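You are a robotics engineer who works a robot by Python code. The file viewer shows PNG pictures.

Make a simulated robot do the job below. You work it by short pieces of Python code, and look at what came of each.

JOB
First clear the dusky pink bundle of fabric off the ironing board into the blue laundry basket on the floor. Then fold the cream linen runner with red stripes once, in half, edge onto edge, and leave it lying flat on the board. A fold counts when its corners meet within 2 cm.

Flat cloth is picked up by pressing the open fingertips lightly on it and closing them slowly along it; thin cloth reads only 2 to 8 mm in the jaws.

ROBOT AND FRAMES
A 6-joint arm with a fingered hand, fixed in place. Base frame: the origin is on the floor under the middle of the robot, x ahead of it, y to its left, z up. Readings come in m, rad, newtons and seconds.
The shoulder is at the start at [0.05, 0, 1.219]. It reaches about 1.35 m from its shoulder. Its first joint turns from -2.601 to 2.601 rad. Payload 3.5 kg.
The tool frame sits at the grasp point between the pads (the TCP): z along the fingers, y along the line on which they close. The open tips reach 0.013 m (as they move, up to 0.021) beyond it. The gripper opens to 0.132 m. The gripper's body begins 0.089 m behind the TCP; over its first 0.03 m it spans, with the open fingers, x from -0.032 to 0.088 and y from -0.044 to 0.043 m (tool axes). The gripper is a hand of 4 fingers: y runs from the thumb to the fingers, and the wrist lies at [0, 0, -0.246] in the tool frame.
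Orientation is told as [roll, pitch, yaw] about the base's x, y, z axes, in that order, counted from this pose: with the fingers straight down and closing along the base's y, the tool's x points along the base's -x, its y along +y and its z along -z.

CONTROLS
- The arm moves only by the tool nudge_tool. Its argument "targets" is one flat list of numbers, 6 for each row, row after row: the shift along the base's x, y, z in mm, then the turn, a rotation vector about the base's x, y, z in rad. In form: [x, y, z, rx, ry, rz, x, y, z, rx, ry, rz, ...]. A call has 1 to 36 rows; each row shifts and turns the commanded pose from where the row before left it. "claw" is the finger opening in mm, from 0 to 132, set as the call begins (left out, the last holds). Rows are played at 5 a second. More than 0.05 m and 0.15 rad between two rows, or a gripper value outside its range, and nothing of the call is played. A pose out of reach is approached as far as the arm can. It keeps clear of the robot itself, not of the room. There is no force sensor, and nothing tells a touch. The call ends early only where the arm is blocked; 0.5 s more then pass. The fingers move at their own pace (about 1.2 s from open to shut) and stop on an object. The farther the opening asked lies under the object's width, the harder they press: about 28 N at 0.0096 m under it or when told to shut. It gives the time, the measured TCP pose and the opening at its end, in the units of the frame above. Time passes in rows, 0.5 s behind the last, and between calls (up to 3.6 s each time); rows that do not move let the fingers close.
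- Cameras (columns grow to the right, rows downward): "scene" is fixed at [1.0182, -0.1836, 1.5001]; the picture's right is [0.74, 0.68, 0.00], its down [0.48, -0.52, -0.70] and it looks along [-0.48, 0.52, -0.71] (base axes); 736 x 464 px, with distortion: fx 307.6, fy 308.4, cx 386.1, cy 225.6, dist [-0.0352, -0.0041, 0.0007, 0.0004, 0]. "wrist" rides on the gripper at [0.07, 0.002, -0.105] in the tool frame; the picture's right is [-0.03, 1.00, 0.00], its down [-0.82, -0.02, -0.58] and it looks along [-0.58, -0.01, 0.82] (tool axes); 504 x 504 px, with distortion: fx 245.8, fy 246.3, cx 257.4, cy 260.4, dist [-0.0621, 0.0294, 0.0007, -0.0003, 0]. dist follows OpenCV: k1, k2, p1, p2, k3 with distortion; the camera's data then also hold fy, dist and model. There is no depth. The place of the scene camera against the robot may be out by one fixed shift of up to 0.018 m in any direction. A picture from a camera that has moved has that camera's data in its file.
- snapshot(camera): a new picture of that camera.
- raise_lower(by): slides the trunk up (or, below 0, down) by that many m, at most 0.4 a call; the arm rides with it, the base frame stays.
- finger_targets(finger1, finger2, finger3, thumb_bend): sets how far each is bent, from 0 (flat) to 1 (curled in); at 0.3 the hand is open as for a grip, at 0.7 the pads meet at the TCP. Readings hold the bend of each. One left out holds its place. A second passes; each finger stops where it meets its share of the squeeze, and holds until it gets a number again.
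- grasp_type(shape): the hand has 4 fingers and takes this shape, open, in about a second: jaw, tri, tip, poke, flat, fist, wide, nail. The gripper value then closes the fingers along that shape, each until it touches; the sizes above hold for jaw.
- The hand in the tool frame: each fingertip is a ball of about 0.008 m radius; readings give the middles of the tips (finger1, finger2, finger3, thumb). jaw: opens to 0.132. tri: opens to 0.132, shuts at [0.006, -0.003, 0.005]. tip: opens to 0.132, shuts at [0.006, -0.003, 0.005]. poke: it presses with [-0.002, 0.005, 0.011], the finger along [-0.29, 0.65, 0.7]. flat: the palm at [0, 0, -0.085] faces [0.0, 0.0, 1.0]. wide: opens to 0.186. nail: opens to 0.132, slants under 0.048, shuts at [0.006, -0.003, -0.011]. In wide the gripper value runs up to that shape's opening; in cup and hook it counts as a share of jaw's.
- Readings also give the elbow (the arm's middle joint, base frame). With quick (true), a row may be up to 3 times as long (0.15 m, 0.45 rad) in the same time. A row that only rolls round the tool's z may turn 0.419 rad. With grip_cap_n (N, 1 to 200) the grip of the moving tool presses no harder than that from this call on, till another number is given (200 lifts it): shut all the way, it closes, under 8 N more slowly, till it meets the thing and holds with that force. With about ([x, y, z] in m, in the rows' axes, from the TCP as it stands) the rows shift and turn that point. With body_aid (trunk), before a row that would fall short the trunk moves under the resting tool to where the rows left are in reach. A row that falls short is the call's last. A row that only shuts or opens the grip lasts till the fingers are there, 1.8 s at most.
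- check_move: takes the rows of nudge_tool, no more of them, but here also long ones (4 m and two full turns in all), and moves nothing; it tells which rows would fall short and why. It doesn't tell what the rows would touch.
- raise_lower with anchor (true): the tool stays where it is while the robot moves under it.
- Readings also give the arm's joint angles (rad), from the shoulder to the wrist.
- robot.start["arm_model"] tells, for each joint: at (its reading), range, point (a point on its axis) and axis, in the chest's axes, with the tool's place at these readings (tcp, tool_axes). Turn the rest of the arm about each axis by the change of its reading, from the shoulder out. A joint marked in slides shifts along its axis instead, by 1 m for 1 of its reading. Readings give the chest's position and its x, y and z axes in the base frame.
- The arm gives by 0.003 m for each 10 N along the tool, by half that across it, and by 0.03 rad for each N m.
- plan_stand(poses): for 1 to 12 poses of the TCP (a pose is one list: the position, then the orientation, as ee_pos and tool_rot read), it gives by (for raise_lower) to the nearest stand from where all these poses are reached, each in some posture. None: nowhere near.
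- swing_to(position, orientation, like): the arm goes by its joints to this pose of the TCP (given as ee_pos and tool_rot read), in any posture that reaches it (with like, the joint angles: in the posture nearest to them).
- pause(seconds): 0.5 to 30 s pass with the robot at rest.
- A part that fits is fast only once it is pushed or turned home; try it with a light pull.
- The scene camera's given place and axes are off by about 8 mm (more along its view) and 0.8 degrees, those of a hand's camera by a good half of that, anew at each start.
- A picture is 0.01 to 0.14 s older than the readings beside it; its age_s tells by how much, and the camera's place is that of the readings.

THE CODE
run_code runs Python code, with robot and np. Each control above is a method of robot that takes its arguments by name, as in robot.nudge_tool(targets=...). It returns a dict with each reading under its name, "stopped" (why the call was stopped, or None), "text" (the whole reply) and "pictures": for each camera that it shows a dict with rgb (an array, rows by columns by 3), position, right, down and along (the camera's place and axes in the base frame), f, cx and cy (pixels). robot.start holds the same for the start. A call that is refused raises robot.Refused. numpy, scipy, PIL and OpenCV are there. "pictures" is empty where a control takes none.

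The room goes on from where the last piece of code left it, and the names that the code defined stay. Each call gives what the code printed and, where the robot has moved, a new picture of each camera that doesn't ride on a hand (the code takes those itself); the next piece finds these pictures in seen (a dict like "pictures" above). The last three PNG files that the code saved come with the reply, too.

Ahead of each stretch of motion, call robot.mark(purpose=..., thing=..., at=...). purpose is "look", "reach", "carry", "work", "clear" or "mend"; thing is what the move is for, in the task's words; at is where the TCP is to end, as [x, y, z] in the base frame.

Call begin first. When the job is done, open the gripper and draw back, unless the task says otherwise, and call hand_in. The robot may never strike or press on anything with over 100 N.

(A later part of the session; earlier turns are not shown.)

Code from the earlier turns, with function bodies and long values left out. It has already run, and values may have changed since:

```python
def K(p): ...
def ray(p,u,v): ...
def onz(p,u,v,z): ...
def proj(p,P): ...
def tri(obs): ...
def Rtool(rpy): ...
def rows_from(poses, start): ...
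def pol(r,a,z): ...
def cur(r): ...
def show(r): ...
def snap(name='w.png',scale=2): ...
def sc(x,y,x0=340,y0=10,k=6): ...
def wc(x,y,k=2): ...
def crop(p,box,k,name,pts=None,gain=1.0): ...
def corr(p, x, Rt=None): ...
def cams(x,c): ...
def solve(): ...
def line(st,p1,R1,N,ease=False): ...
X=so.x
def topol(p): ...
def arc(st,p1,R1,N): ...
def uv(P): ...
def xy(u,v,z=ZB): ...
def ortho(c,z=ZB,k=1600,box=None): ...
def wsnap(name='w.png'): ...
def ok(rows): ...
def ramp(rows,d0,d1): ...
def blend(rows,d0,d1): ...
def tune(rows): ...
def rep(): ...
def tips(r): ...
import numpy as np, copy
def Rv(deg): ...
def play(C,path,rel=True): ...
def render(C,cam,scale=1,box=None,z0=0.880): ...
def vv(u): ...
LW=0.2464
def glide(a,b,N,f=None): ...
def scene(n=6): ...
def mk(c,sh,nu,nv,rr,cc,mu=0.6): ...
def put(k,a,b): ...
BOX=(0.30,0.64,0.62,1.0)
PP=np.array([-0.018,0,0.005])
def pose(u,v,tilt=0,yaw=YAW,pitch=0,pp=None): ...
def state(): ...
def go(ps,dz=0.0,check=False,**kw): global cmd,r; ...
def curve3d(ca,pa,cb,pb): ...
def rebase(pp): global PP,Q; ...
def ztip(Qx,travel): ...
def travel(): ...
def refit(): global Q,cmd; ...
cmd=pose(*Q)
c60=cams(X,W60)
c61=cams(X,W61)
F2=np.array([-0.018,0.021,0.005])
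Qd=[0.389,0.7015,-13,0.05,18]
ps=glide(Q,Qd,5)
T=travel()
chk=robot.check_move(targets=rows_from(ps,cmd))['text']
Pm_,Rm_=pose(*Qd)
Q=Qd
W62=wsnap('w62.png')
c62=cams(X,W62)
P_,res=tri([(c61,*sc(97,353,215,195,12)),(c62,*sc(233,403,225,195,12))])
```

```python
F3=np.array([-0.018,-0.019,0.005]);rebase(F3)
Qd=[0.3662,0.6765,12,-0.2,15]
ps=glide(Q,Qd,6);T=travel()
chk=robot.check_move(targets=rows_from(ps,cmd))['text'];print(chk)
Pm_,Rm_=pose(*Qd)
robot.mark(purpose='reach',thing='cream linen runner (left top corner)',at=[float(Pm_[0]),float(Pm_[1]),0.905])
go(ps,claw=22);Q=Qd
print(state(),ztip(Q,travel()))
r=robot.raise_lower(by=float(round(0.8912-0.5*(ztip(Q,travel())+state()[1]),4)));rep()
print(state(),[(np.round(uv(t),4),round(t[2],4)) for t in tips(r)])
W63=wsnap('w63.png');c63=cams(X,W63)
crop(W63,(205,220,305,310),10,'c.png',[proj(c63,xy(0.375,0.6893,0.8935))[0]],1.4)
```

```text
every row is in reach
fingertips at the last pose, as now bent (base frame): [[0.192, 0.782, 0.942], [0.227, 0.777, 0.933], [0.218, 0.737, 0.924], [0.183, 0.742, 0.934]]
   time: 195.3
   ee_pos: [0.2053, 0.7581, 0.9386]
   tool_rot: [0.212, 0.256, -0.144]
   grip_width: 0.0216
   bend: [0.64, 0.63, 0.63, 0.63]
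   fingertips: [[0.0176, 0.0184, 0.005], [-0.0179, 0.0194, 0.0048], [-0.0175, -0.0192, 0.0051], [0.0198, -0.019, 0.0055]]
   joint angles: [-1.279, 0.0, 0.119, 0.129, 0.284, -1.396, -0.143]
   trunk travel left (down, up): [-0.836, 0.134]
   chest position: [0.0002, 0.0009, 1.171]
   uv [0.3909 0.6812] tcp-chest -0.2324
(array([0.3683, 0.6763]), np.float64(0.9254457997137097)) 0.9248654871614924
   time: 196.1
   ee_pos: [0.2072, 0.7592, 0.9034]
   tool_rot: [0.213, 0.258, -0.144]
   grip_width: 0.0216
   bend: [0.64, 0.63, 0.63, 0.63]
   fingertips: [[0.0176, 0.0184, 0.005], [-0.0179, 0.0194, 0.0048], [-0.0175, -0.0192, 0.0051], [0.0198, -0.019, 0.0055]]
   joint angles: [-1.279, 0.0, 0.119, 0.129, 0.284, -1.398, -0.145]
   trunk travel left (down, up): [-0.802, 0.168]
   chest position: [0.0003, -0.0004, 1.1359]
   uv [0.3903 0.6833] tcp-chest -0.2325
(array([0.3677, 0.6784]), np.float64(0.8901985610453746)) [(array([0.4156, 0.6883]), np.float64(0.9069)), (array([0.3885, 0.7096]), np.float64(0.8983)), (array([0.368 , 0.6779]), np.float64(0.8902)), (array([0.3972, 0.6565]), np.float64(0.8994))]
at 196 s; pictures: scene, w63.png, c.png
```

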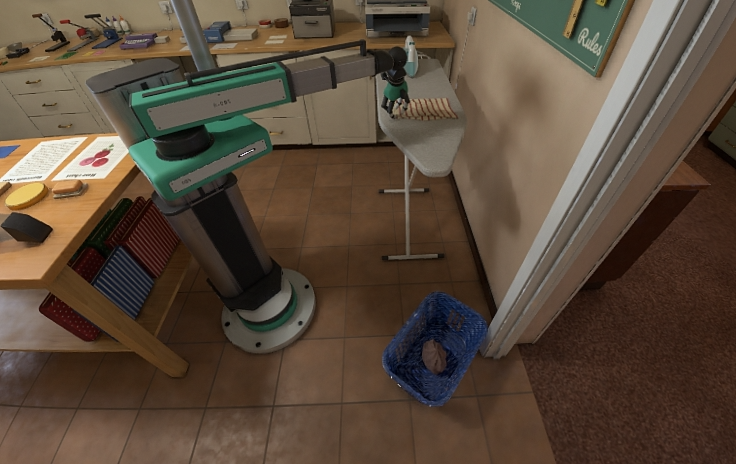

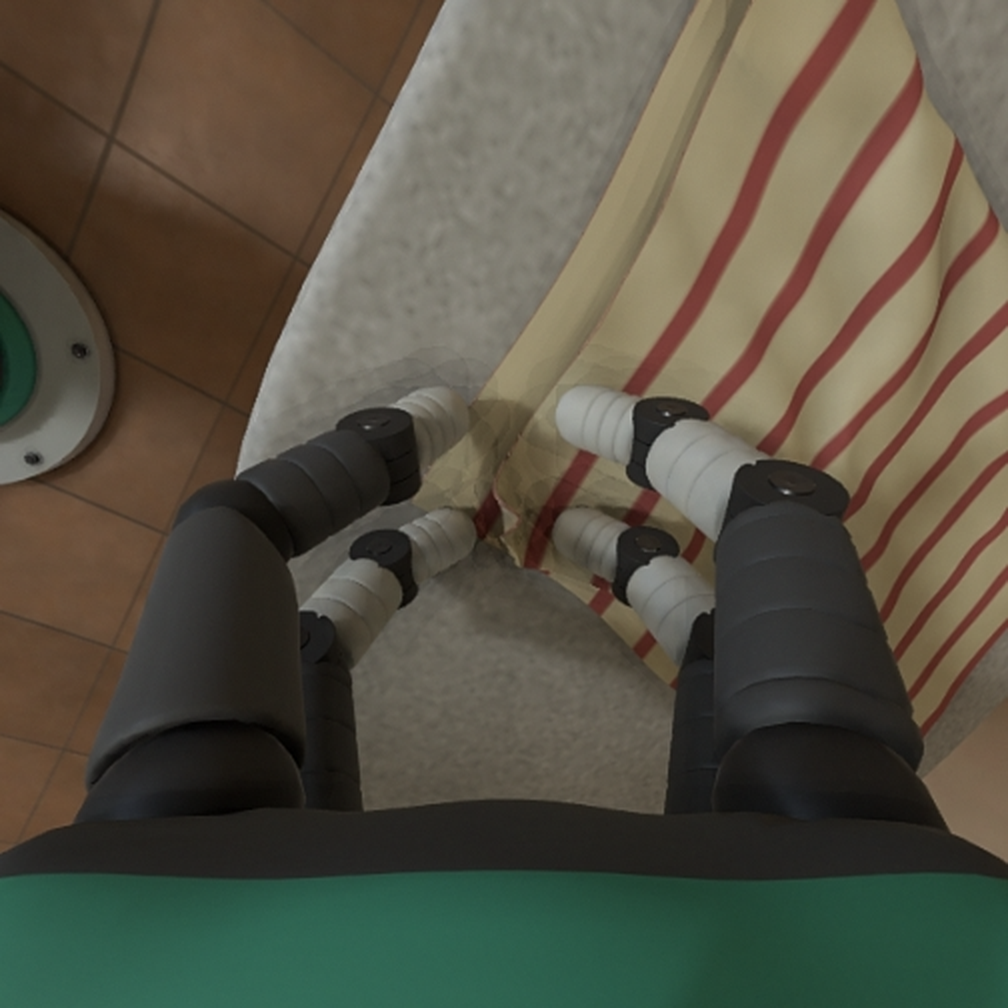

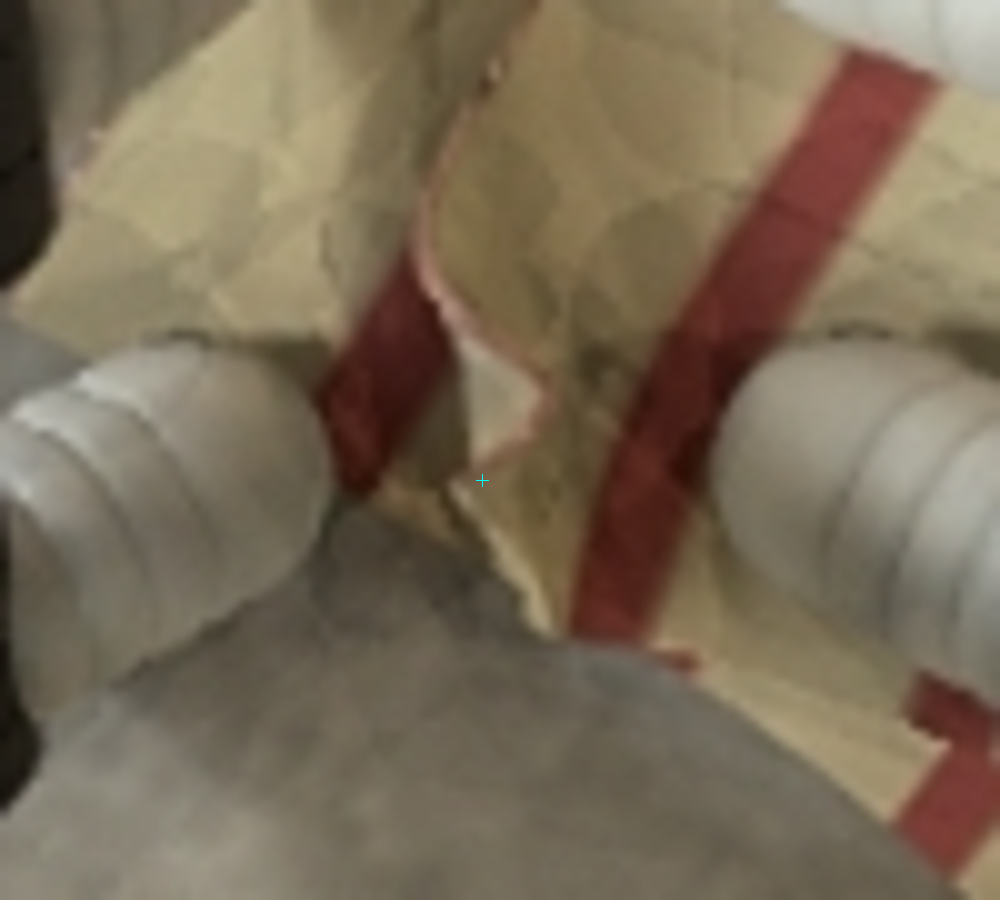

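```python
Q1=[Q[0]+0.0017,Q[1]+0.0025]+Q[2:]
go([pose(*Q1)]*5,claw=0,grip_cap_n=6);Q=Q1
print([(np.round(uv(t),4),round(t[2],4)) for t in tips(r)])
W64=wsnap('w64.png');c64=cams(X,W64)
crop(W64,(205,220,305,310),10,'c.png',None,1.4)
```

```text
time: 197.6
   ee_pos: [0.2075, 0.7608, 0.9041]
   tool_rot: [0.213, 0.255, -0.145]
   grip_width: 0.0
   bend: [0.69, 0.69, 0.69, 0.7]
   fingertips: [[0.0181, 0.0067, 0.008], [-0.0179, 0.0084, 0.0082], [-0.0182, -0.0069, 0.0084], [0.0193, -0.0048, 0.0072]]
   joint angles: [-1.279, 0.0, 0.12, 0.131, 0.284, -1.398, -0.143]
   trunk travel left (down, up): [-0.802, 0.168]
   chest position: [-0.0008, 0.0009, 1.1376]
   uv [0.3912 0.6847] tcp-chest -0.2335
[(array([0.4115, 0.6799]), np.float64(0.9025)), (array([0.3846, 0.7021]), np.float64(0.8935)), (array([0.3761, 0.6898]), np.float64(0.8902)), (array([0.4059, 0.6698]), np.float64(0.9012))]
at 198 s; pictures: scene, w64.png, c.png
```

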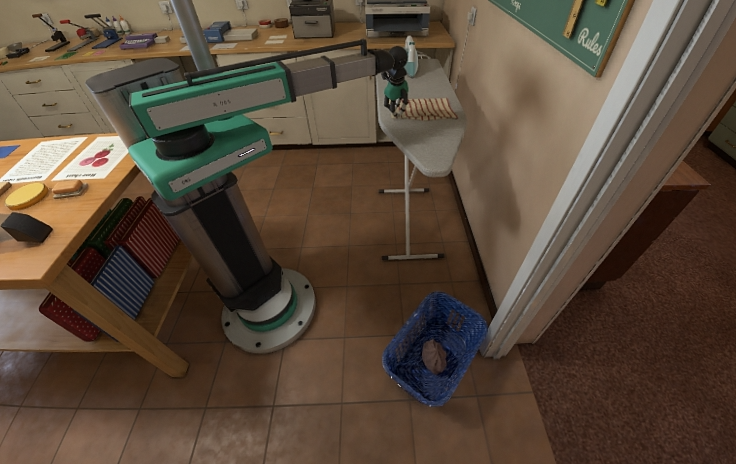

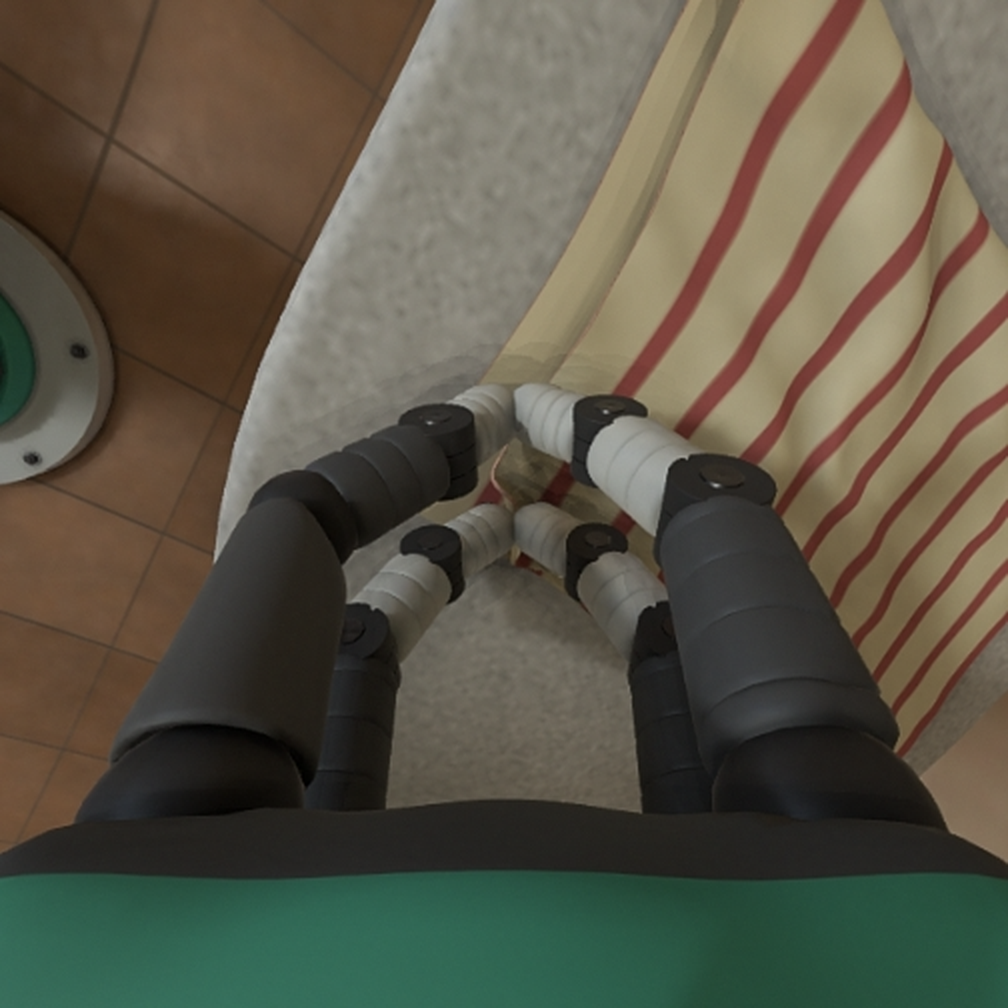

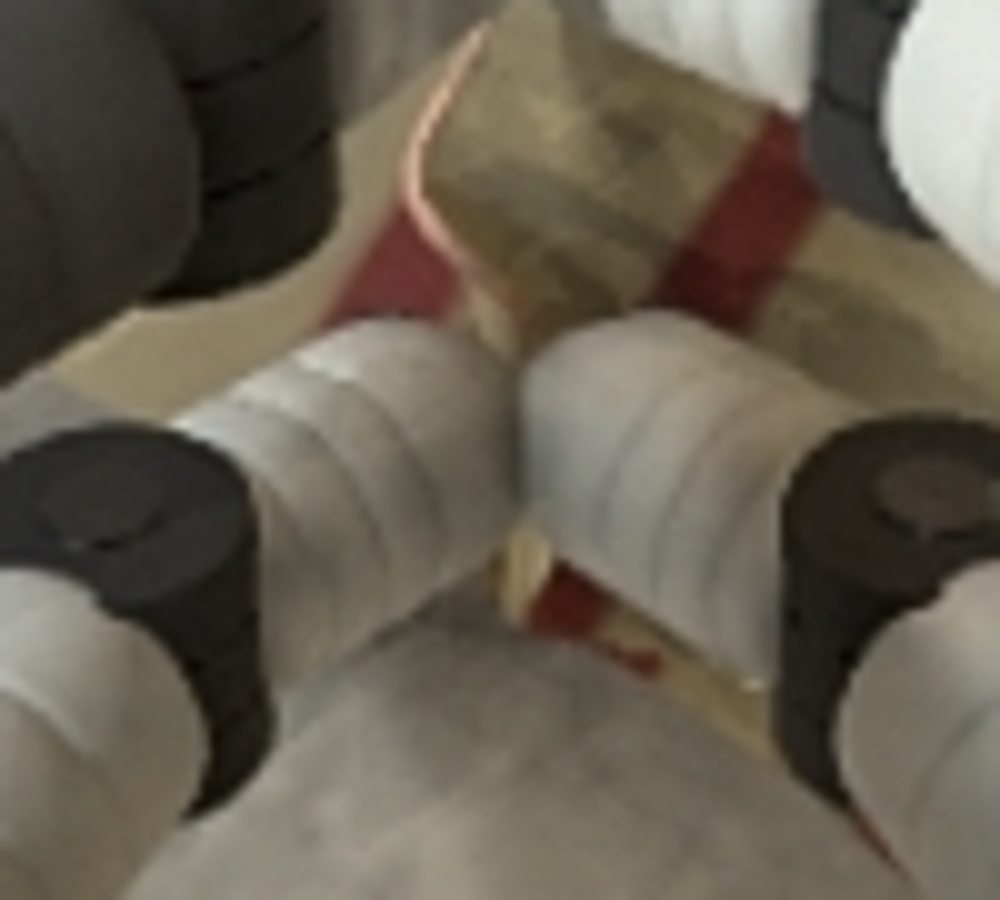

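```python
PM=np.array([-0.018,0,0.007]);rebase(PM);print(Q,ztip(Q,travel()))
Qa=[Q[0]-0.002,Q[1]-0.005,17.5,-0.18,15]
Qn=[0.3725,0.675,21.5,-0.1,12]
print(ztip(Qa,travel()),ztip(Qn,travel()))
Pm_,Rm_=pose(*Qn)
robot.mark(purpose='work',thing='cream linen runner (left top corner)',at=[float(Pm_[0]),float(Pm_[1]),0.912])
go(glide(Q,Qa,2)+glide(Qa,Qn,5));Q=Qn
print(state(),[(np.round(uv(t),4),round(t[2],4)) for t in tips(r)])
W65=wsnap('w65.png');c65=cams(X,W65)
ortho(c65,0.883,2400,BOX).save('o.png')
S=scene(1);crop(S,(384,78,460,136),15,'a.png',None,1.3)
```

```text
[np.float64(0.3788148989236627), np.float64(0.6945258810944345), 12, -0.2, 15] 0.8929261732280869
0.8990197721522527 0.9028022762142602
   time: 200.1
   ee_pos: [0.1971, 0.7395, 0.9122]
   tool_rot: [0.383, 0.194, -0.024]
   grip_width: 0.0
   bend: [0.7, 0.69, 0.71, 0.7]
   fingertips: [[0.0173, 0.0061, 0.0066], [-0.0172, 0.0068, 0.0085], [-0.0185, -0.004, 0.0072], [0.0193, -0.0047, 0.0058]]
   joint angles: [-1.286, 0.0, 0.091, 0.101, 0.286, -1.251, -0.267]
   trunk travel left (down, up): [-0.802, 0.168]
   chest position: [-0.0008, 0.0009, 1.1376]
   uv [0.3835 0.6623] tcp-chest -0.2254
(array([0.3735, 0.6755]), np.float64(0.9023588285161271)) [(array([0.402 , 0.6559]), np.float64(0.9118)), (array([0.3786, 0.6801]), np.float64(0.9036)), (array([0.3708, 0.673 ]), np.float64(0.9006)), (array([0.3967, 0.6467]), np.float64(0.9089))]
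at 203 s; pictures: scene, w65.png, o.png, a.png
```

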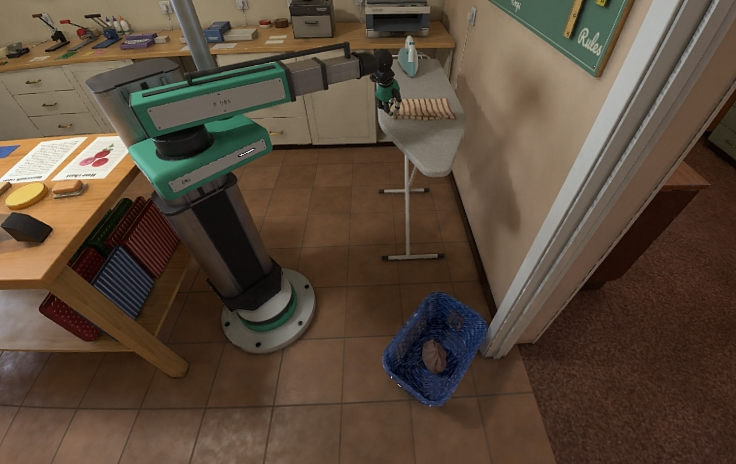

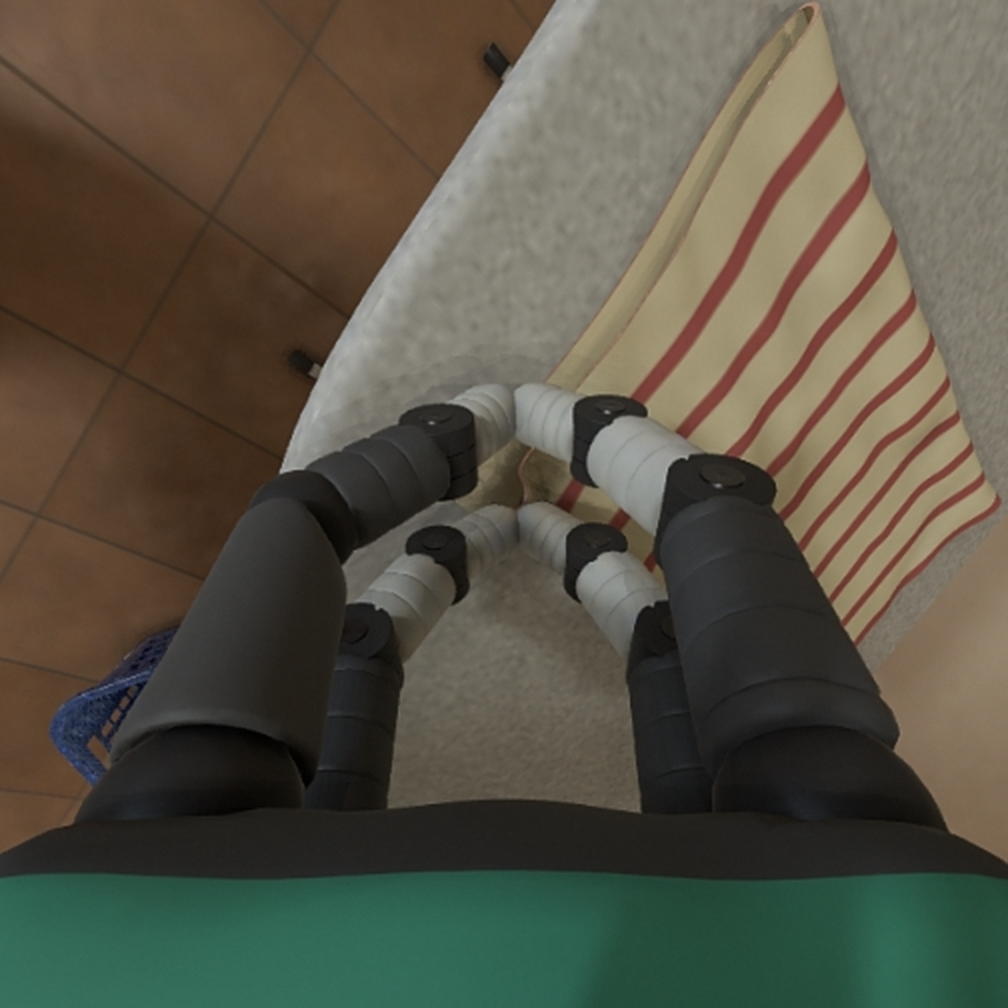

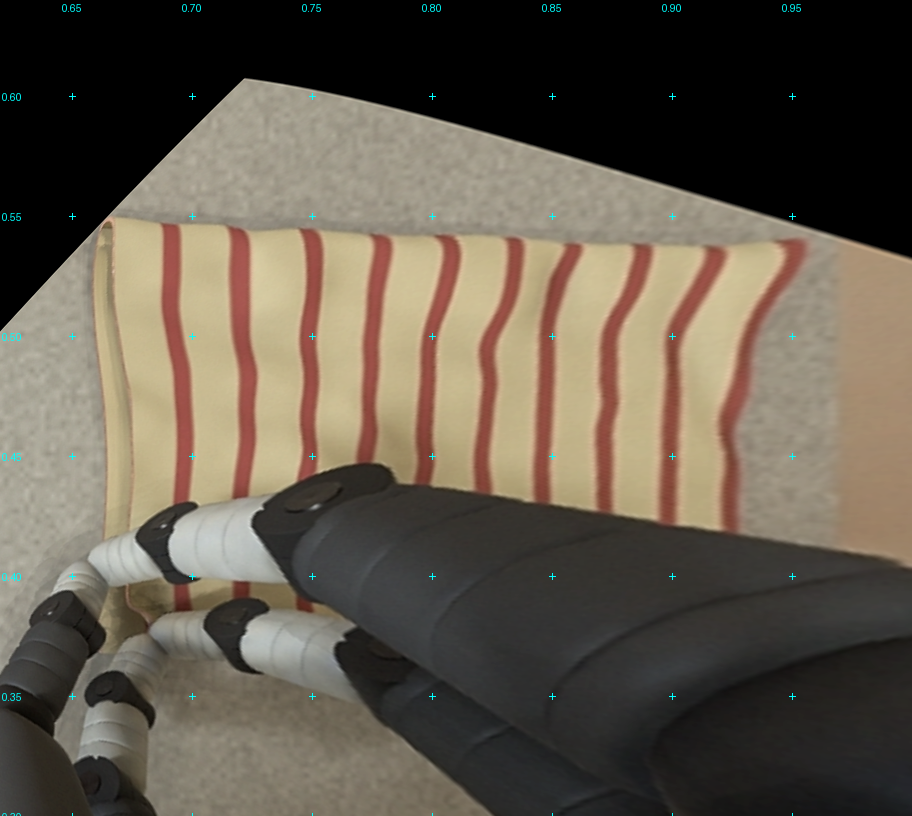

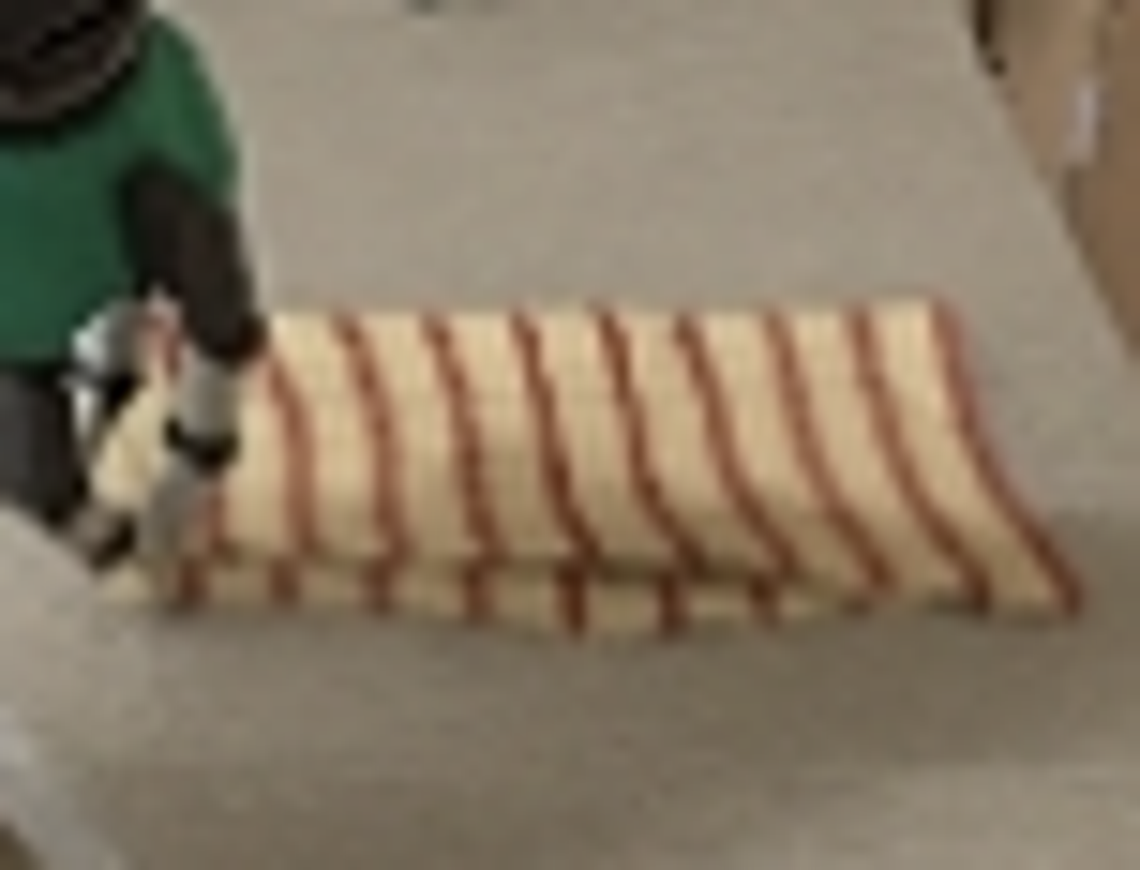

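```python
crop(W65,(205,205,315,305),10,'c.png',[proj(c65,xy(0.368,0.664,0.879))[0]],1.6)
crop(S,(384,100,414,124),36,'a.png',None,1.3)
```

```text
at 203 s; pictures: c.png, a.png
```

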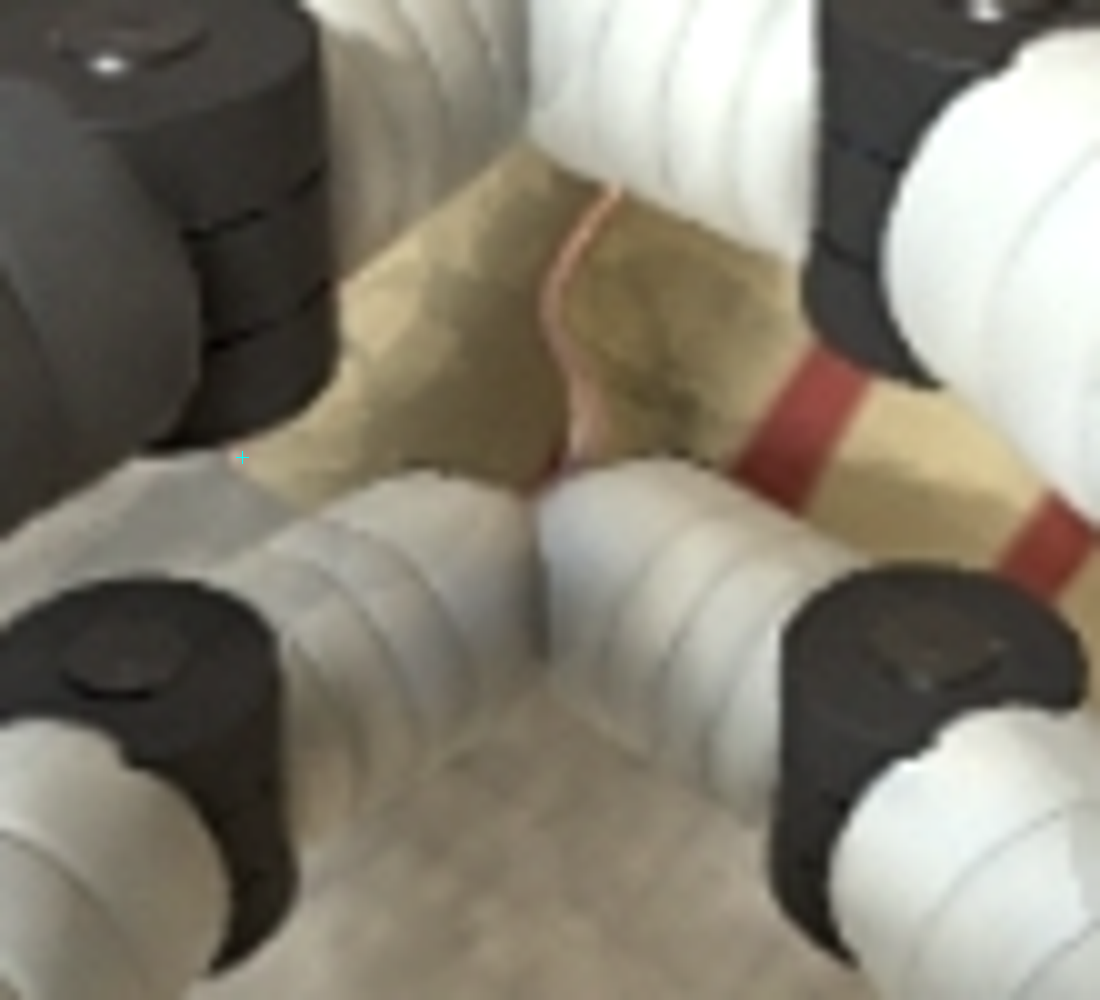

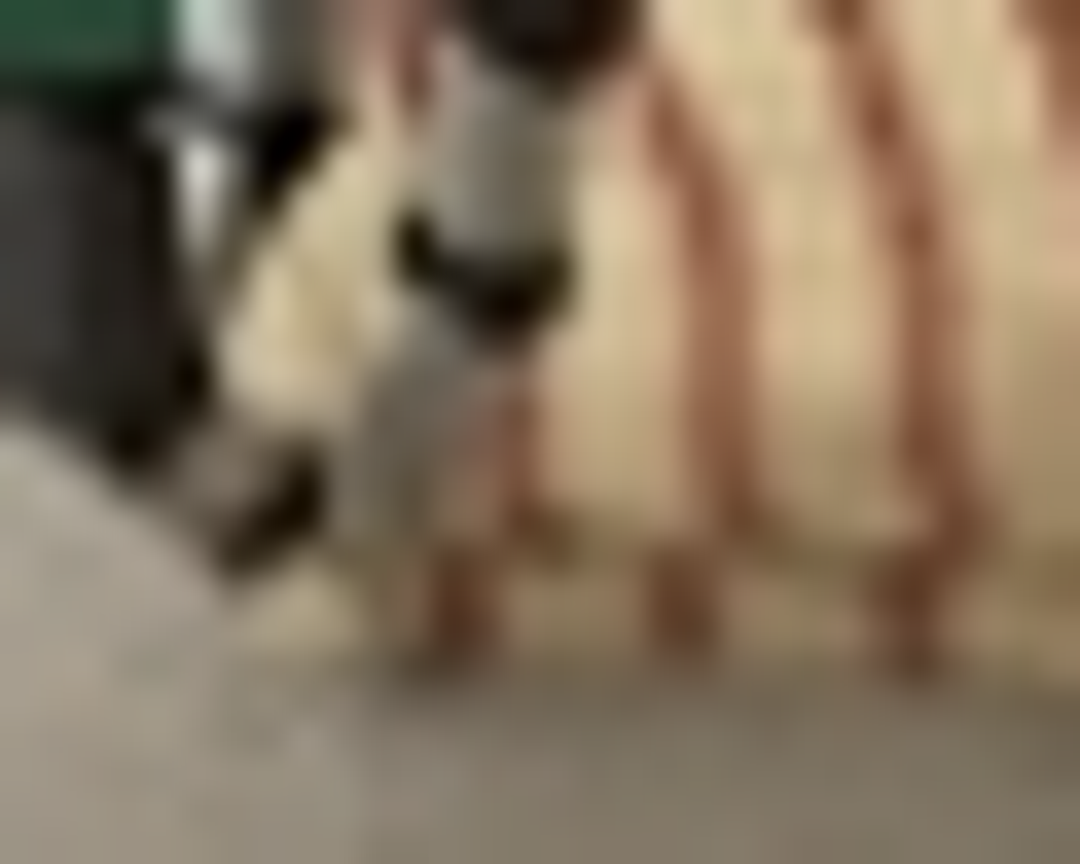

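```python
robot.mark(purpose='mend',thing='cream linen runner (left top corner)',at=[float(a) for a in r['ee_pos']])
r=robot.nudge_tool(targets=[0]*6,claw=24,grip_cap_n=200);rep()
print([(np.round(uv(t),4),round(t[2],4)) for t in tips(r)])
W66=wsnap('w66.png');c66=cams(X,W66)
crop(W66,(205,205,315,305),10,'c.png',[proj(c66,xy(0.368,0.664,0.879))[0]],1.6)
S=scene(6);crop(S,(384,100,414,124),36,'a.png',None,1.3)
```

```text
time: 204.0
   ee_pos: [0.197, 0.7395, 0.9121]
   tool_rot: [0.381, 0.196, -0.024]
   grip_width: 0.0244
   bend: [0.63, 0.62, 0.63, 0.63]
   fingertips: [[0.018, 0.02, 0.0049], [-0.0178, 0.021, 0.0047], [-0.0182, -0.0207, 0.0052], [0.0192, -0.0201, 0.0056]]
   joint angles: [-1.286, 0.0, 0.091, 0.103, 0.288, -1.251, -0.267]
   trunk travel left (down, up): [-0.802, 0.168]
   chest position: [-0.0008, 0.0009, 1.1376]
   uv [0.3836 0.6622] tcp-chest -0.2255
[(array([0.41  , 0.6652]), np.float64(0.9184)), (array([0.3851, 0.6901]), np.float64(0.912)), (array([0.3605, 0.6603]), np.float64(0.8963)), (array([0.3876, 0.6355]), np.float64(0.9034))]
at 204 s; pictures: scene, w66.png, c.png, a.png
```

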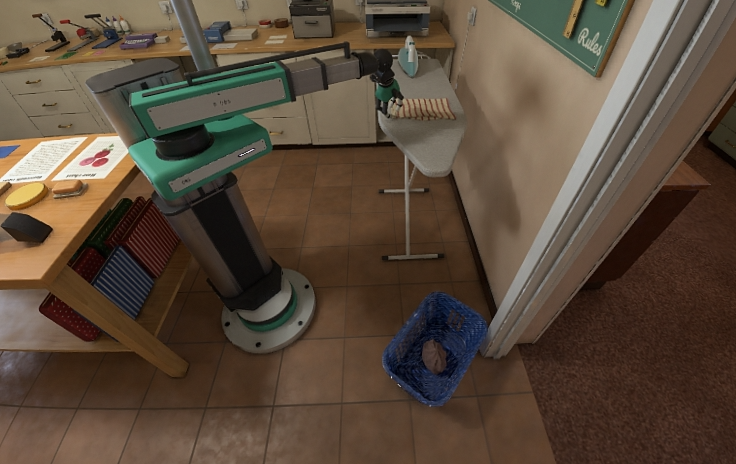

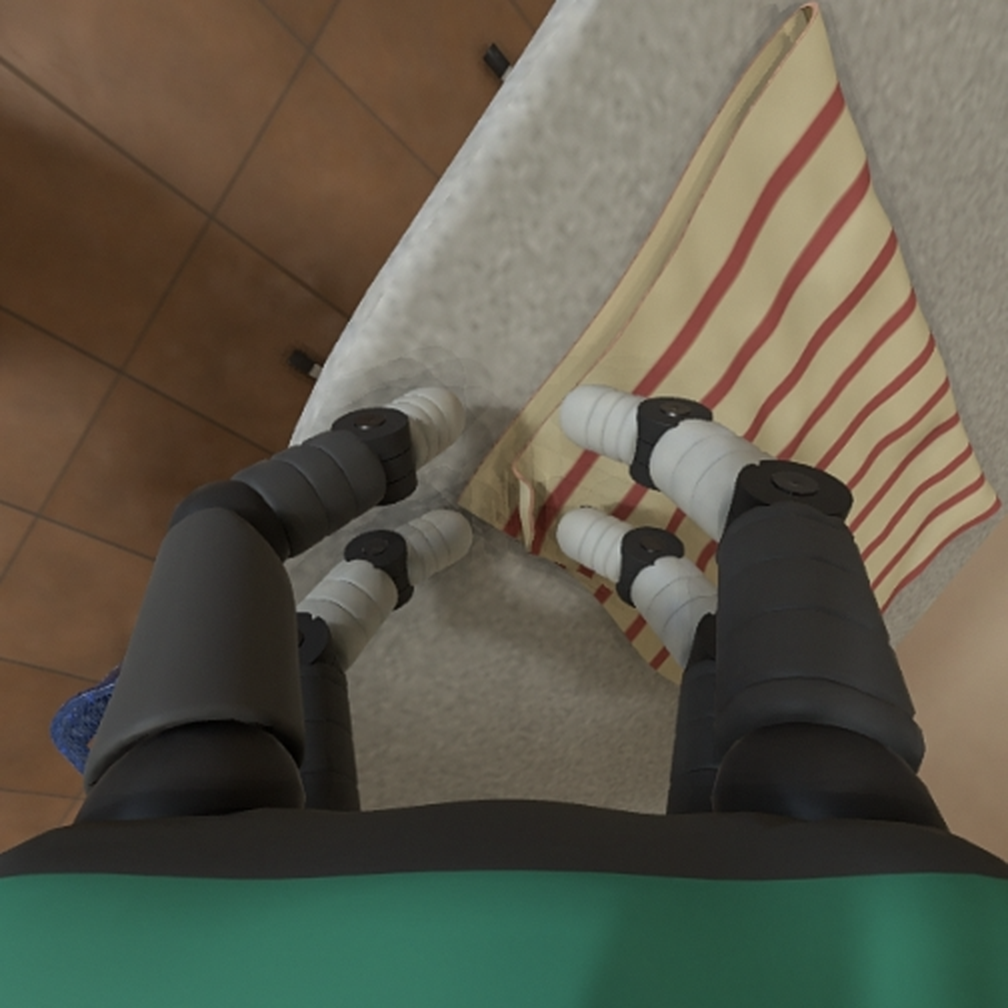

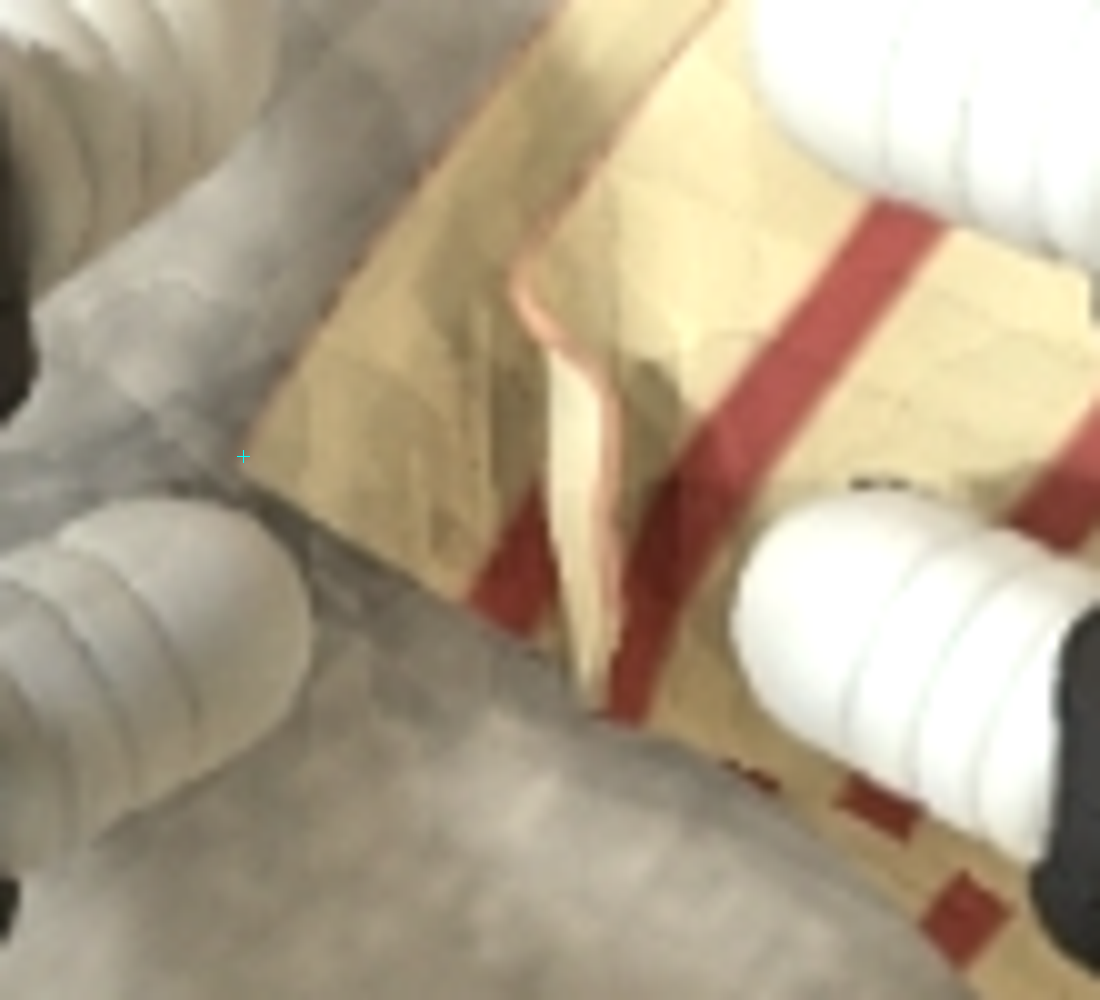

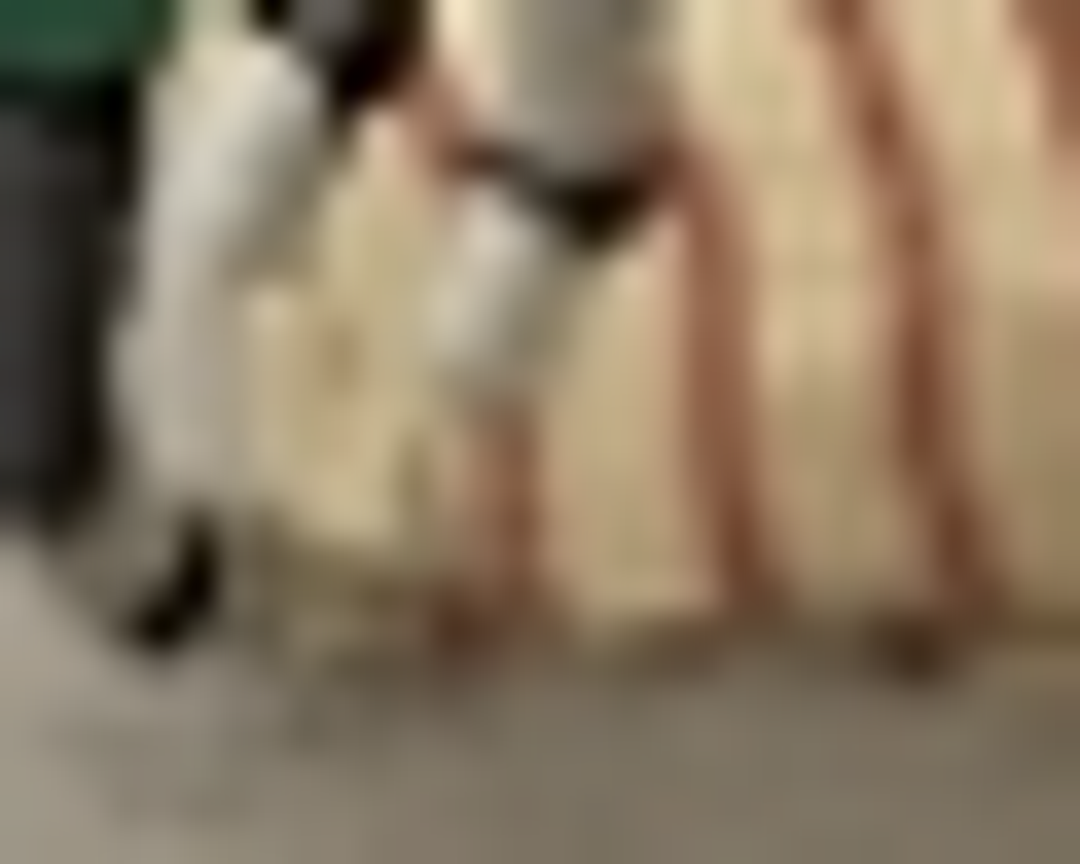

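```python
for nm,p_,zs in (('edge bend',(515,270),(0.883,0.886)),('edge kink',(610,400),(0.888,0.892)),('vertex',(620,610),(0.892,0.896,0.90)),('base a',(550,370),(0.884,0.888)),('base b',(553,530),(0.884,0.888)),('hem stripe L',(603,715),(0.882,0.885)),('bot stripe L',(468,603),(0.879,)),('NL',(232,465),(0.879,)),('top edge',(715,5),(0.883,)),('bot edge',(555,5),(0.879,))):
    print(nm,[(z,np.round(uv(onz(c66,*sc(*p_,205,205,10),z)),4)) for z in zs])
print(uv(c66['position']),c66['position'][2])
ortho(c66,0.882,5000,(0.34,0.46,0.63,0.79)).save('o.png')
F2=np.array([-0.018,0.0205,0.005]);rebase(F2);print(Q)
def heights(ps,ss=(-0.0205,0.0205)):
    T=travel()
    for P_,R_ in ps: print([round(float(T+0.0885+LW+(P_+R_@np.array([-0.018,s,0.005]))[2]),4) for s in ss],np.round(uv(P_+R_@PP),4))
heights([pose(*Q)])
Qs=[0.388,0.693,-6,-0.05,20.5]
ps=glide(Q,Qs,7,f=lambda e:e**1.3);heights(ps)
```

```text
edge bend [(0.883, array([0.3882, 0.6704])), (0.886, array([0.3883, 0.6689]))]
edge kink [(0.888, array([0.385, 0.679])), (0.892, array([0.3851, 0.6767]))]
vertex [(0.892, array([0.3742, 0.6865])), (0.896, array([0.3746, 0.6839])), (0.9, array([0.3751, 0.6813]))]
base a [(0.884, array([0.3842, 0.6763])), (0.888, array([0.3844, 0.6741]))]
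base b [(0.884, array([0.3754, 0.6835])), (0.888, array([0.3758, 0.6812]))]
hem stripe L [(0.882, array([0.3659, 0.697 ])), (0.885, array([0.3664, 0.695 ]))]
bot stripe L [(0.879, array([0.3674, 0.6843]))]
NL [(0.879, array([0.3671, 0.6636]))]
top edge [(0.883, array([0.4095, 0.6713]))]
bot edge [(0.879, array([0.4036, 0.6639]))]
[0.3901 0.5989] 1.026398729614416
[np.float64(0.3837901995136983), np.float64(0.6894611795848768), 21.5, -0.1, 12]
[0.8971, 0.9121] [0.3838 0.6894]
[0.896, 0.9101] [0.3842 0.6898]
[0.8937, 0.9057] [0.3848 0.6903]
[0.8915, 0.9006] [0.3855 0.6909]
[0.8907, 0.8962] [0.3863 0.6915]
[0.8921, 0.8937] [0.387  0.6921]
[0.8952, 0.8934] [0.3876 0.6926]
[0.8986, 0.8943] [0.388 0.693]
at 204 s; pictures: o.png
```

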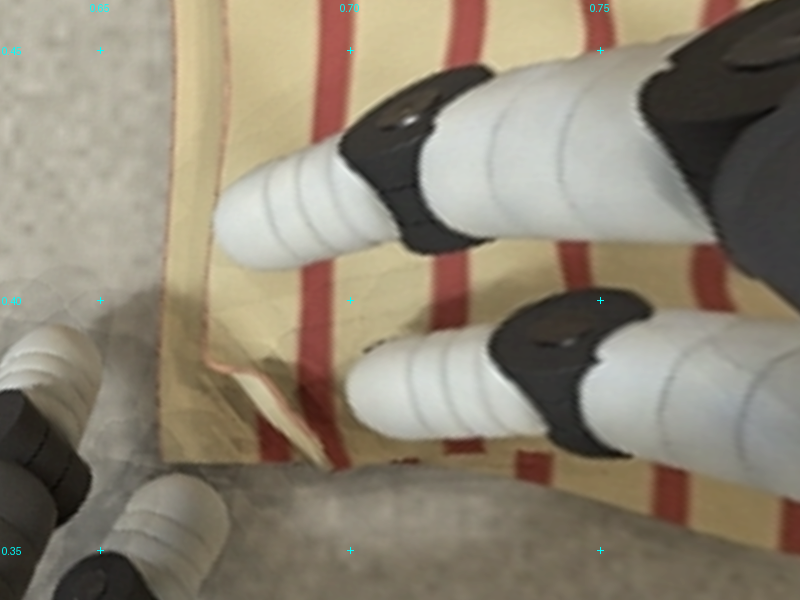

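```python
Qs=[0.3865,0.6945,-6,-0.05,20.3]
Qa=[0.3765,0.6850,-6,-0.05,20.0]
Qb=[0.3695,0.6785,-5,-0.05,16.5]
ps=glide(Q,Qs,7,f=lambda e:e**1.9)+glide(Qs,Qa,4)+glide(Qa,Qb,4);heights(ps)
chk=robot.check_move(targets=rows_from(ps,cmd))['text'];print(chk)
assert chk.startswith('every row')
Pm_,Rm_=pose(*Qb)
robot.mark(purpose='work',thing='cream linen runner (left top corner)',at=[float(Pm_[0]),float(Pm_[1]),0.902])
go(ps);Q=Qb
print(state(),[(np.round(uv(t),4),round(t[2],4)) for t in tips(r)])
W67=wsnap('w67.png');c67=cams(X,W67)
crop(W67,(235,205,345,305),10,'c.png',[proj(c67,xy(0.3671,0.6636,0.879))[0]],1.5)
ortho(c67,0.882,5000,(0.34,0.46,0.63,0.79)).save('o.png')
```

```text
[0.8972, 0.912] [0.3841 0.6899]
[0.8962, 0.91] [0.3844 0.6907]
[0.894, 0.9056] [0.3849 0.6915]
[0.8919, 0.9001] [0.3854 0.6924]
[0.8917, 0.8955] [0.3858 0.6933]
[0.8943, 0.8935] [0.3862 0.694 ]
[0.8983, 0.8941] [0.3865 0.6945]
[0.8983, 0.894] [0.3845 0.6926]
[0.8982, 0.8939] [0.3815 0.6897]
[0.898, 0.8938] [0.3785 0.6869]
[0.898, 0.8937] [0.3765 0.685 ]
[0.897, 0.8928] [0.3751 0.6837]
[0.8956, 0.8917] [0.373  0.6817]
[0.8943, 0.8906] [0.3709 0.6798]
[0.8935, 0.8899] [0.3695 0.6785]
every row is in reach
fingertips at the last pose, as now bent (base frame): [[0.184, 0.744, 0.9], [0.218, 0.742, 0.89], [0.216, 0.702, 0.893], [0.181, 0.705, 0.904]]
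   time: 207.8
   ee_pos: [0.1998, 0.7236, 0.901]
   tool_rot: [-0.082, 0.285, -0.076]
   grip_width: 0.025
   bend: [0.63, 0.62, 0.63, 0.63]
   fingertips: [[0.018, 0.02, 0.0049], [-0.0178, 0.021, 0.0047], [-0.0182, -0.0207, 0.0052], [0.0192, -0.0201, 0.0056]]
   joint angles: [-1.279, 0.0, 0.14, 0.15, 0.262, -1.712, -0.208]
   trunk travel left (down, up): [-0.802, 0.168]
   chest position: [-0.001, 0.0007, 1.1374]
   uv [0.3704 0.6529] tcp-chest -0.2364
(array([0.3717, 0.6782]), np.float64(0.8895455964923851)) [(array([0.3976, 0.6553]), np.float64(0.8998)), (array([0.3722, 0.6785]), np.float64(0.8898)), (array([0.3442, 0.6477]), np.float64(0.8925)), (array([0.3719, 0.6247]), np.float64(0.9026))]
at 208 s; pictures: scene, w67.png, c.png, o.png
```

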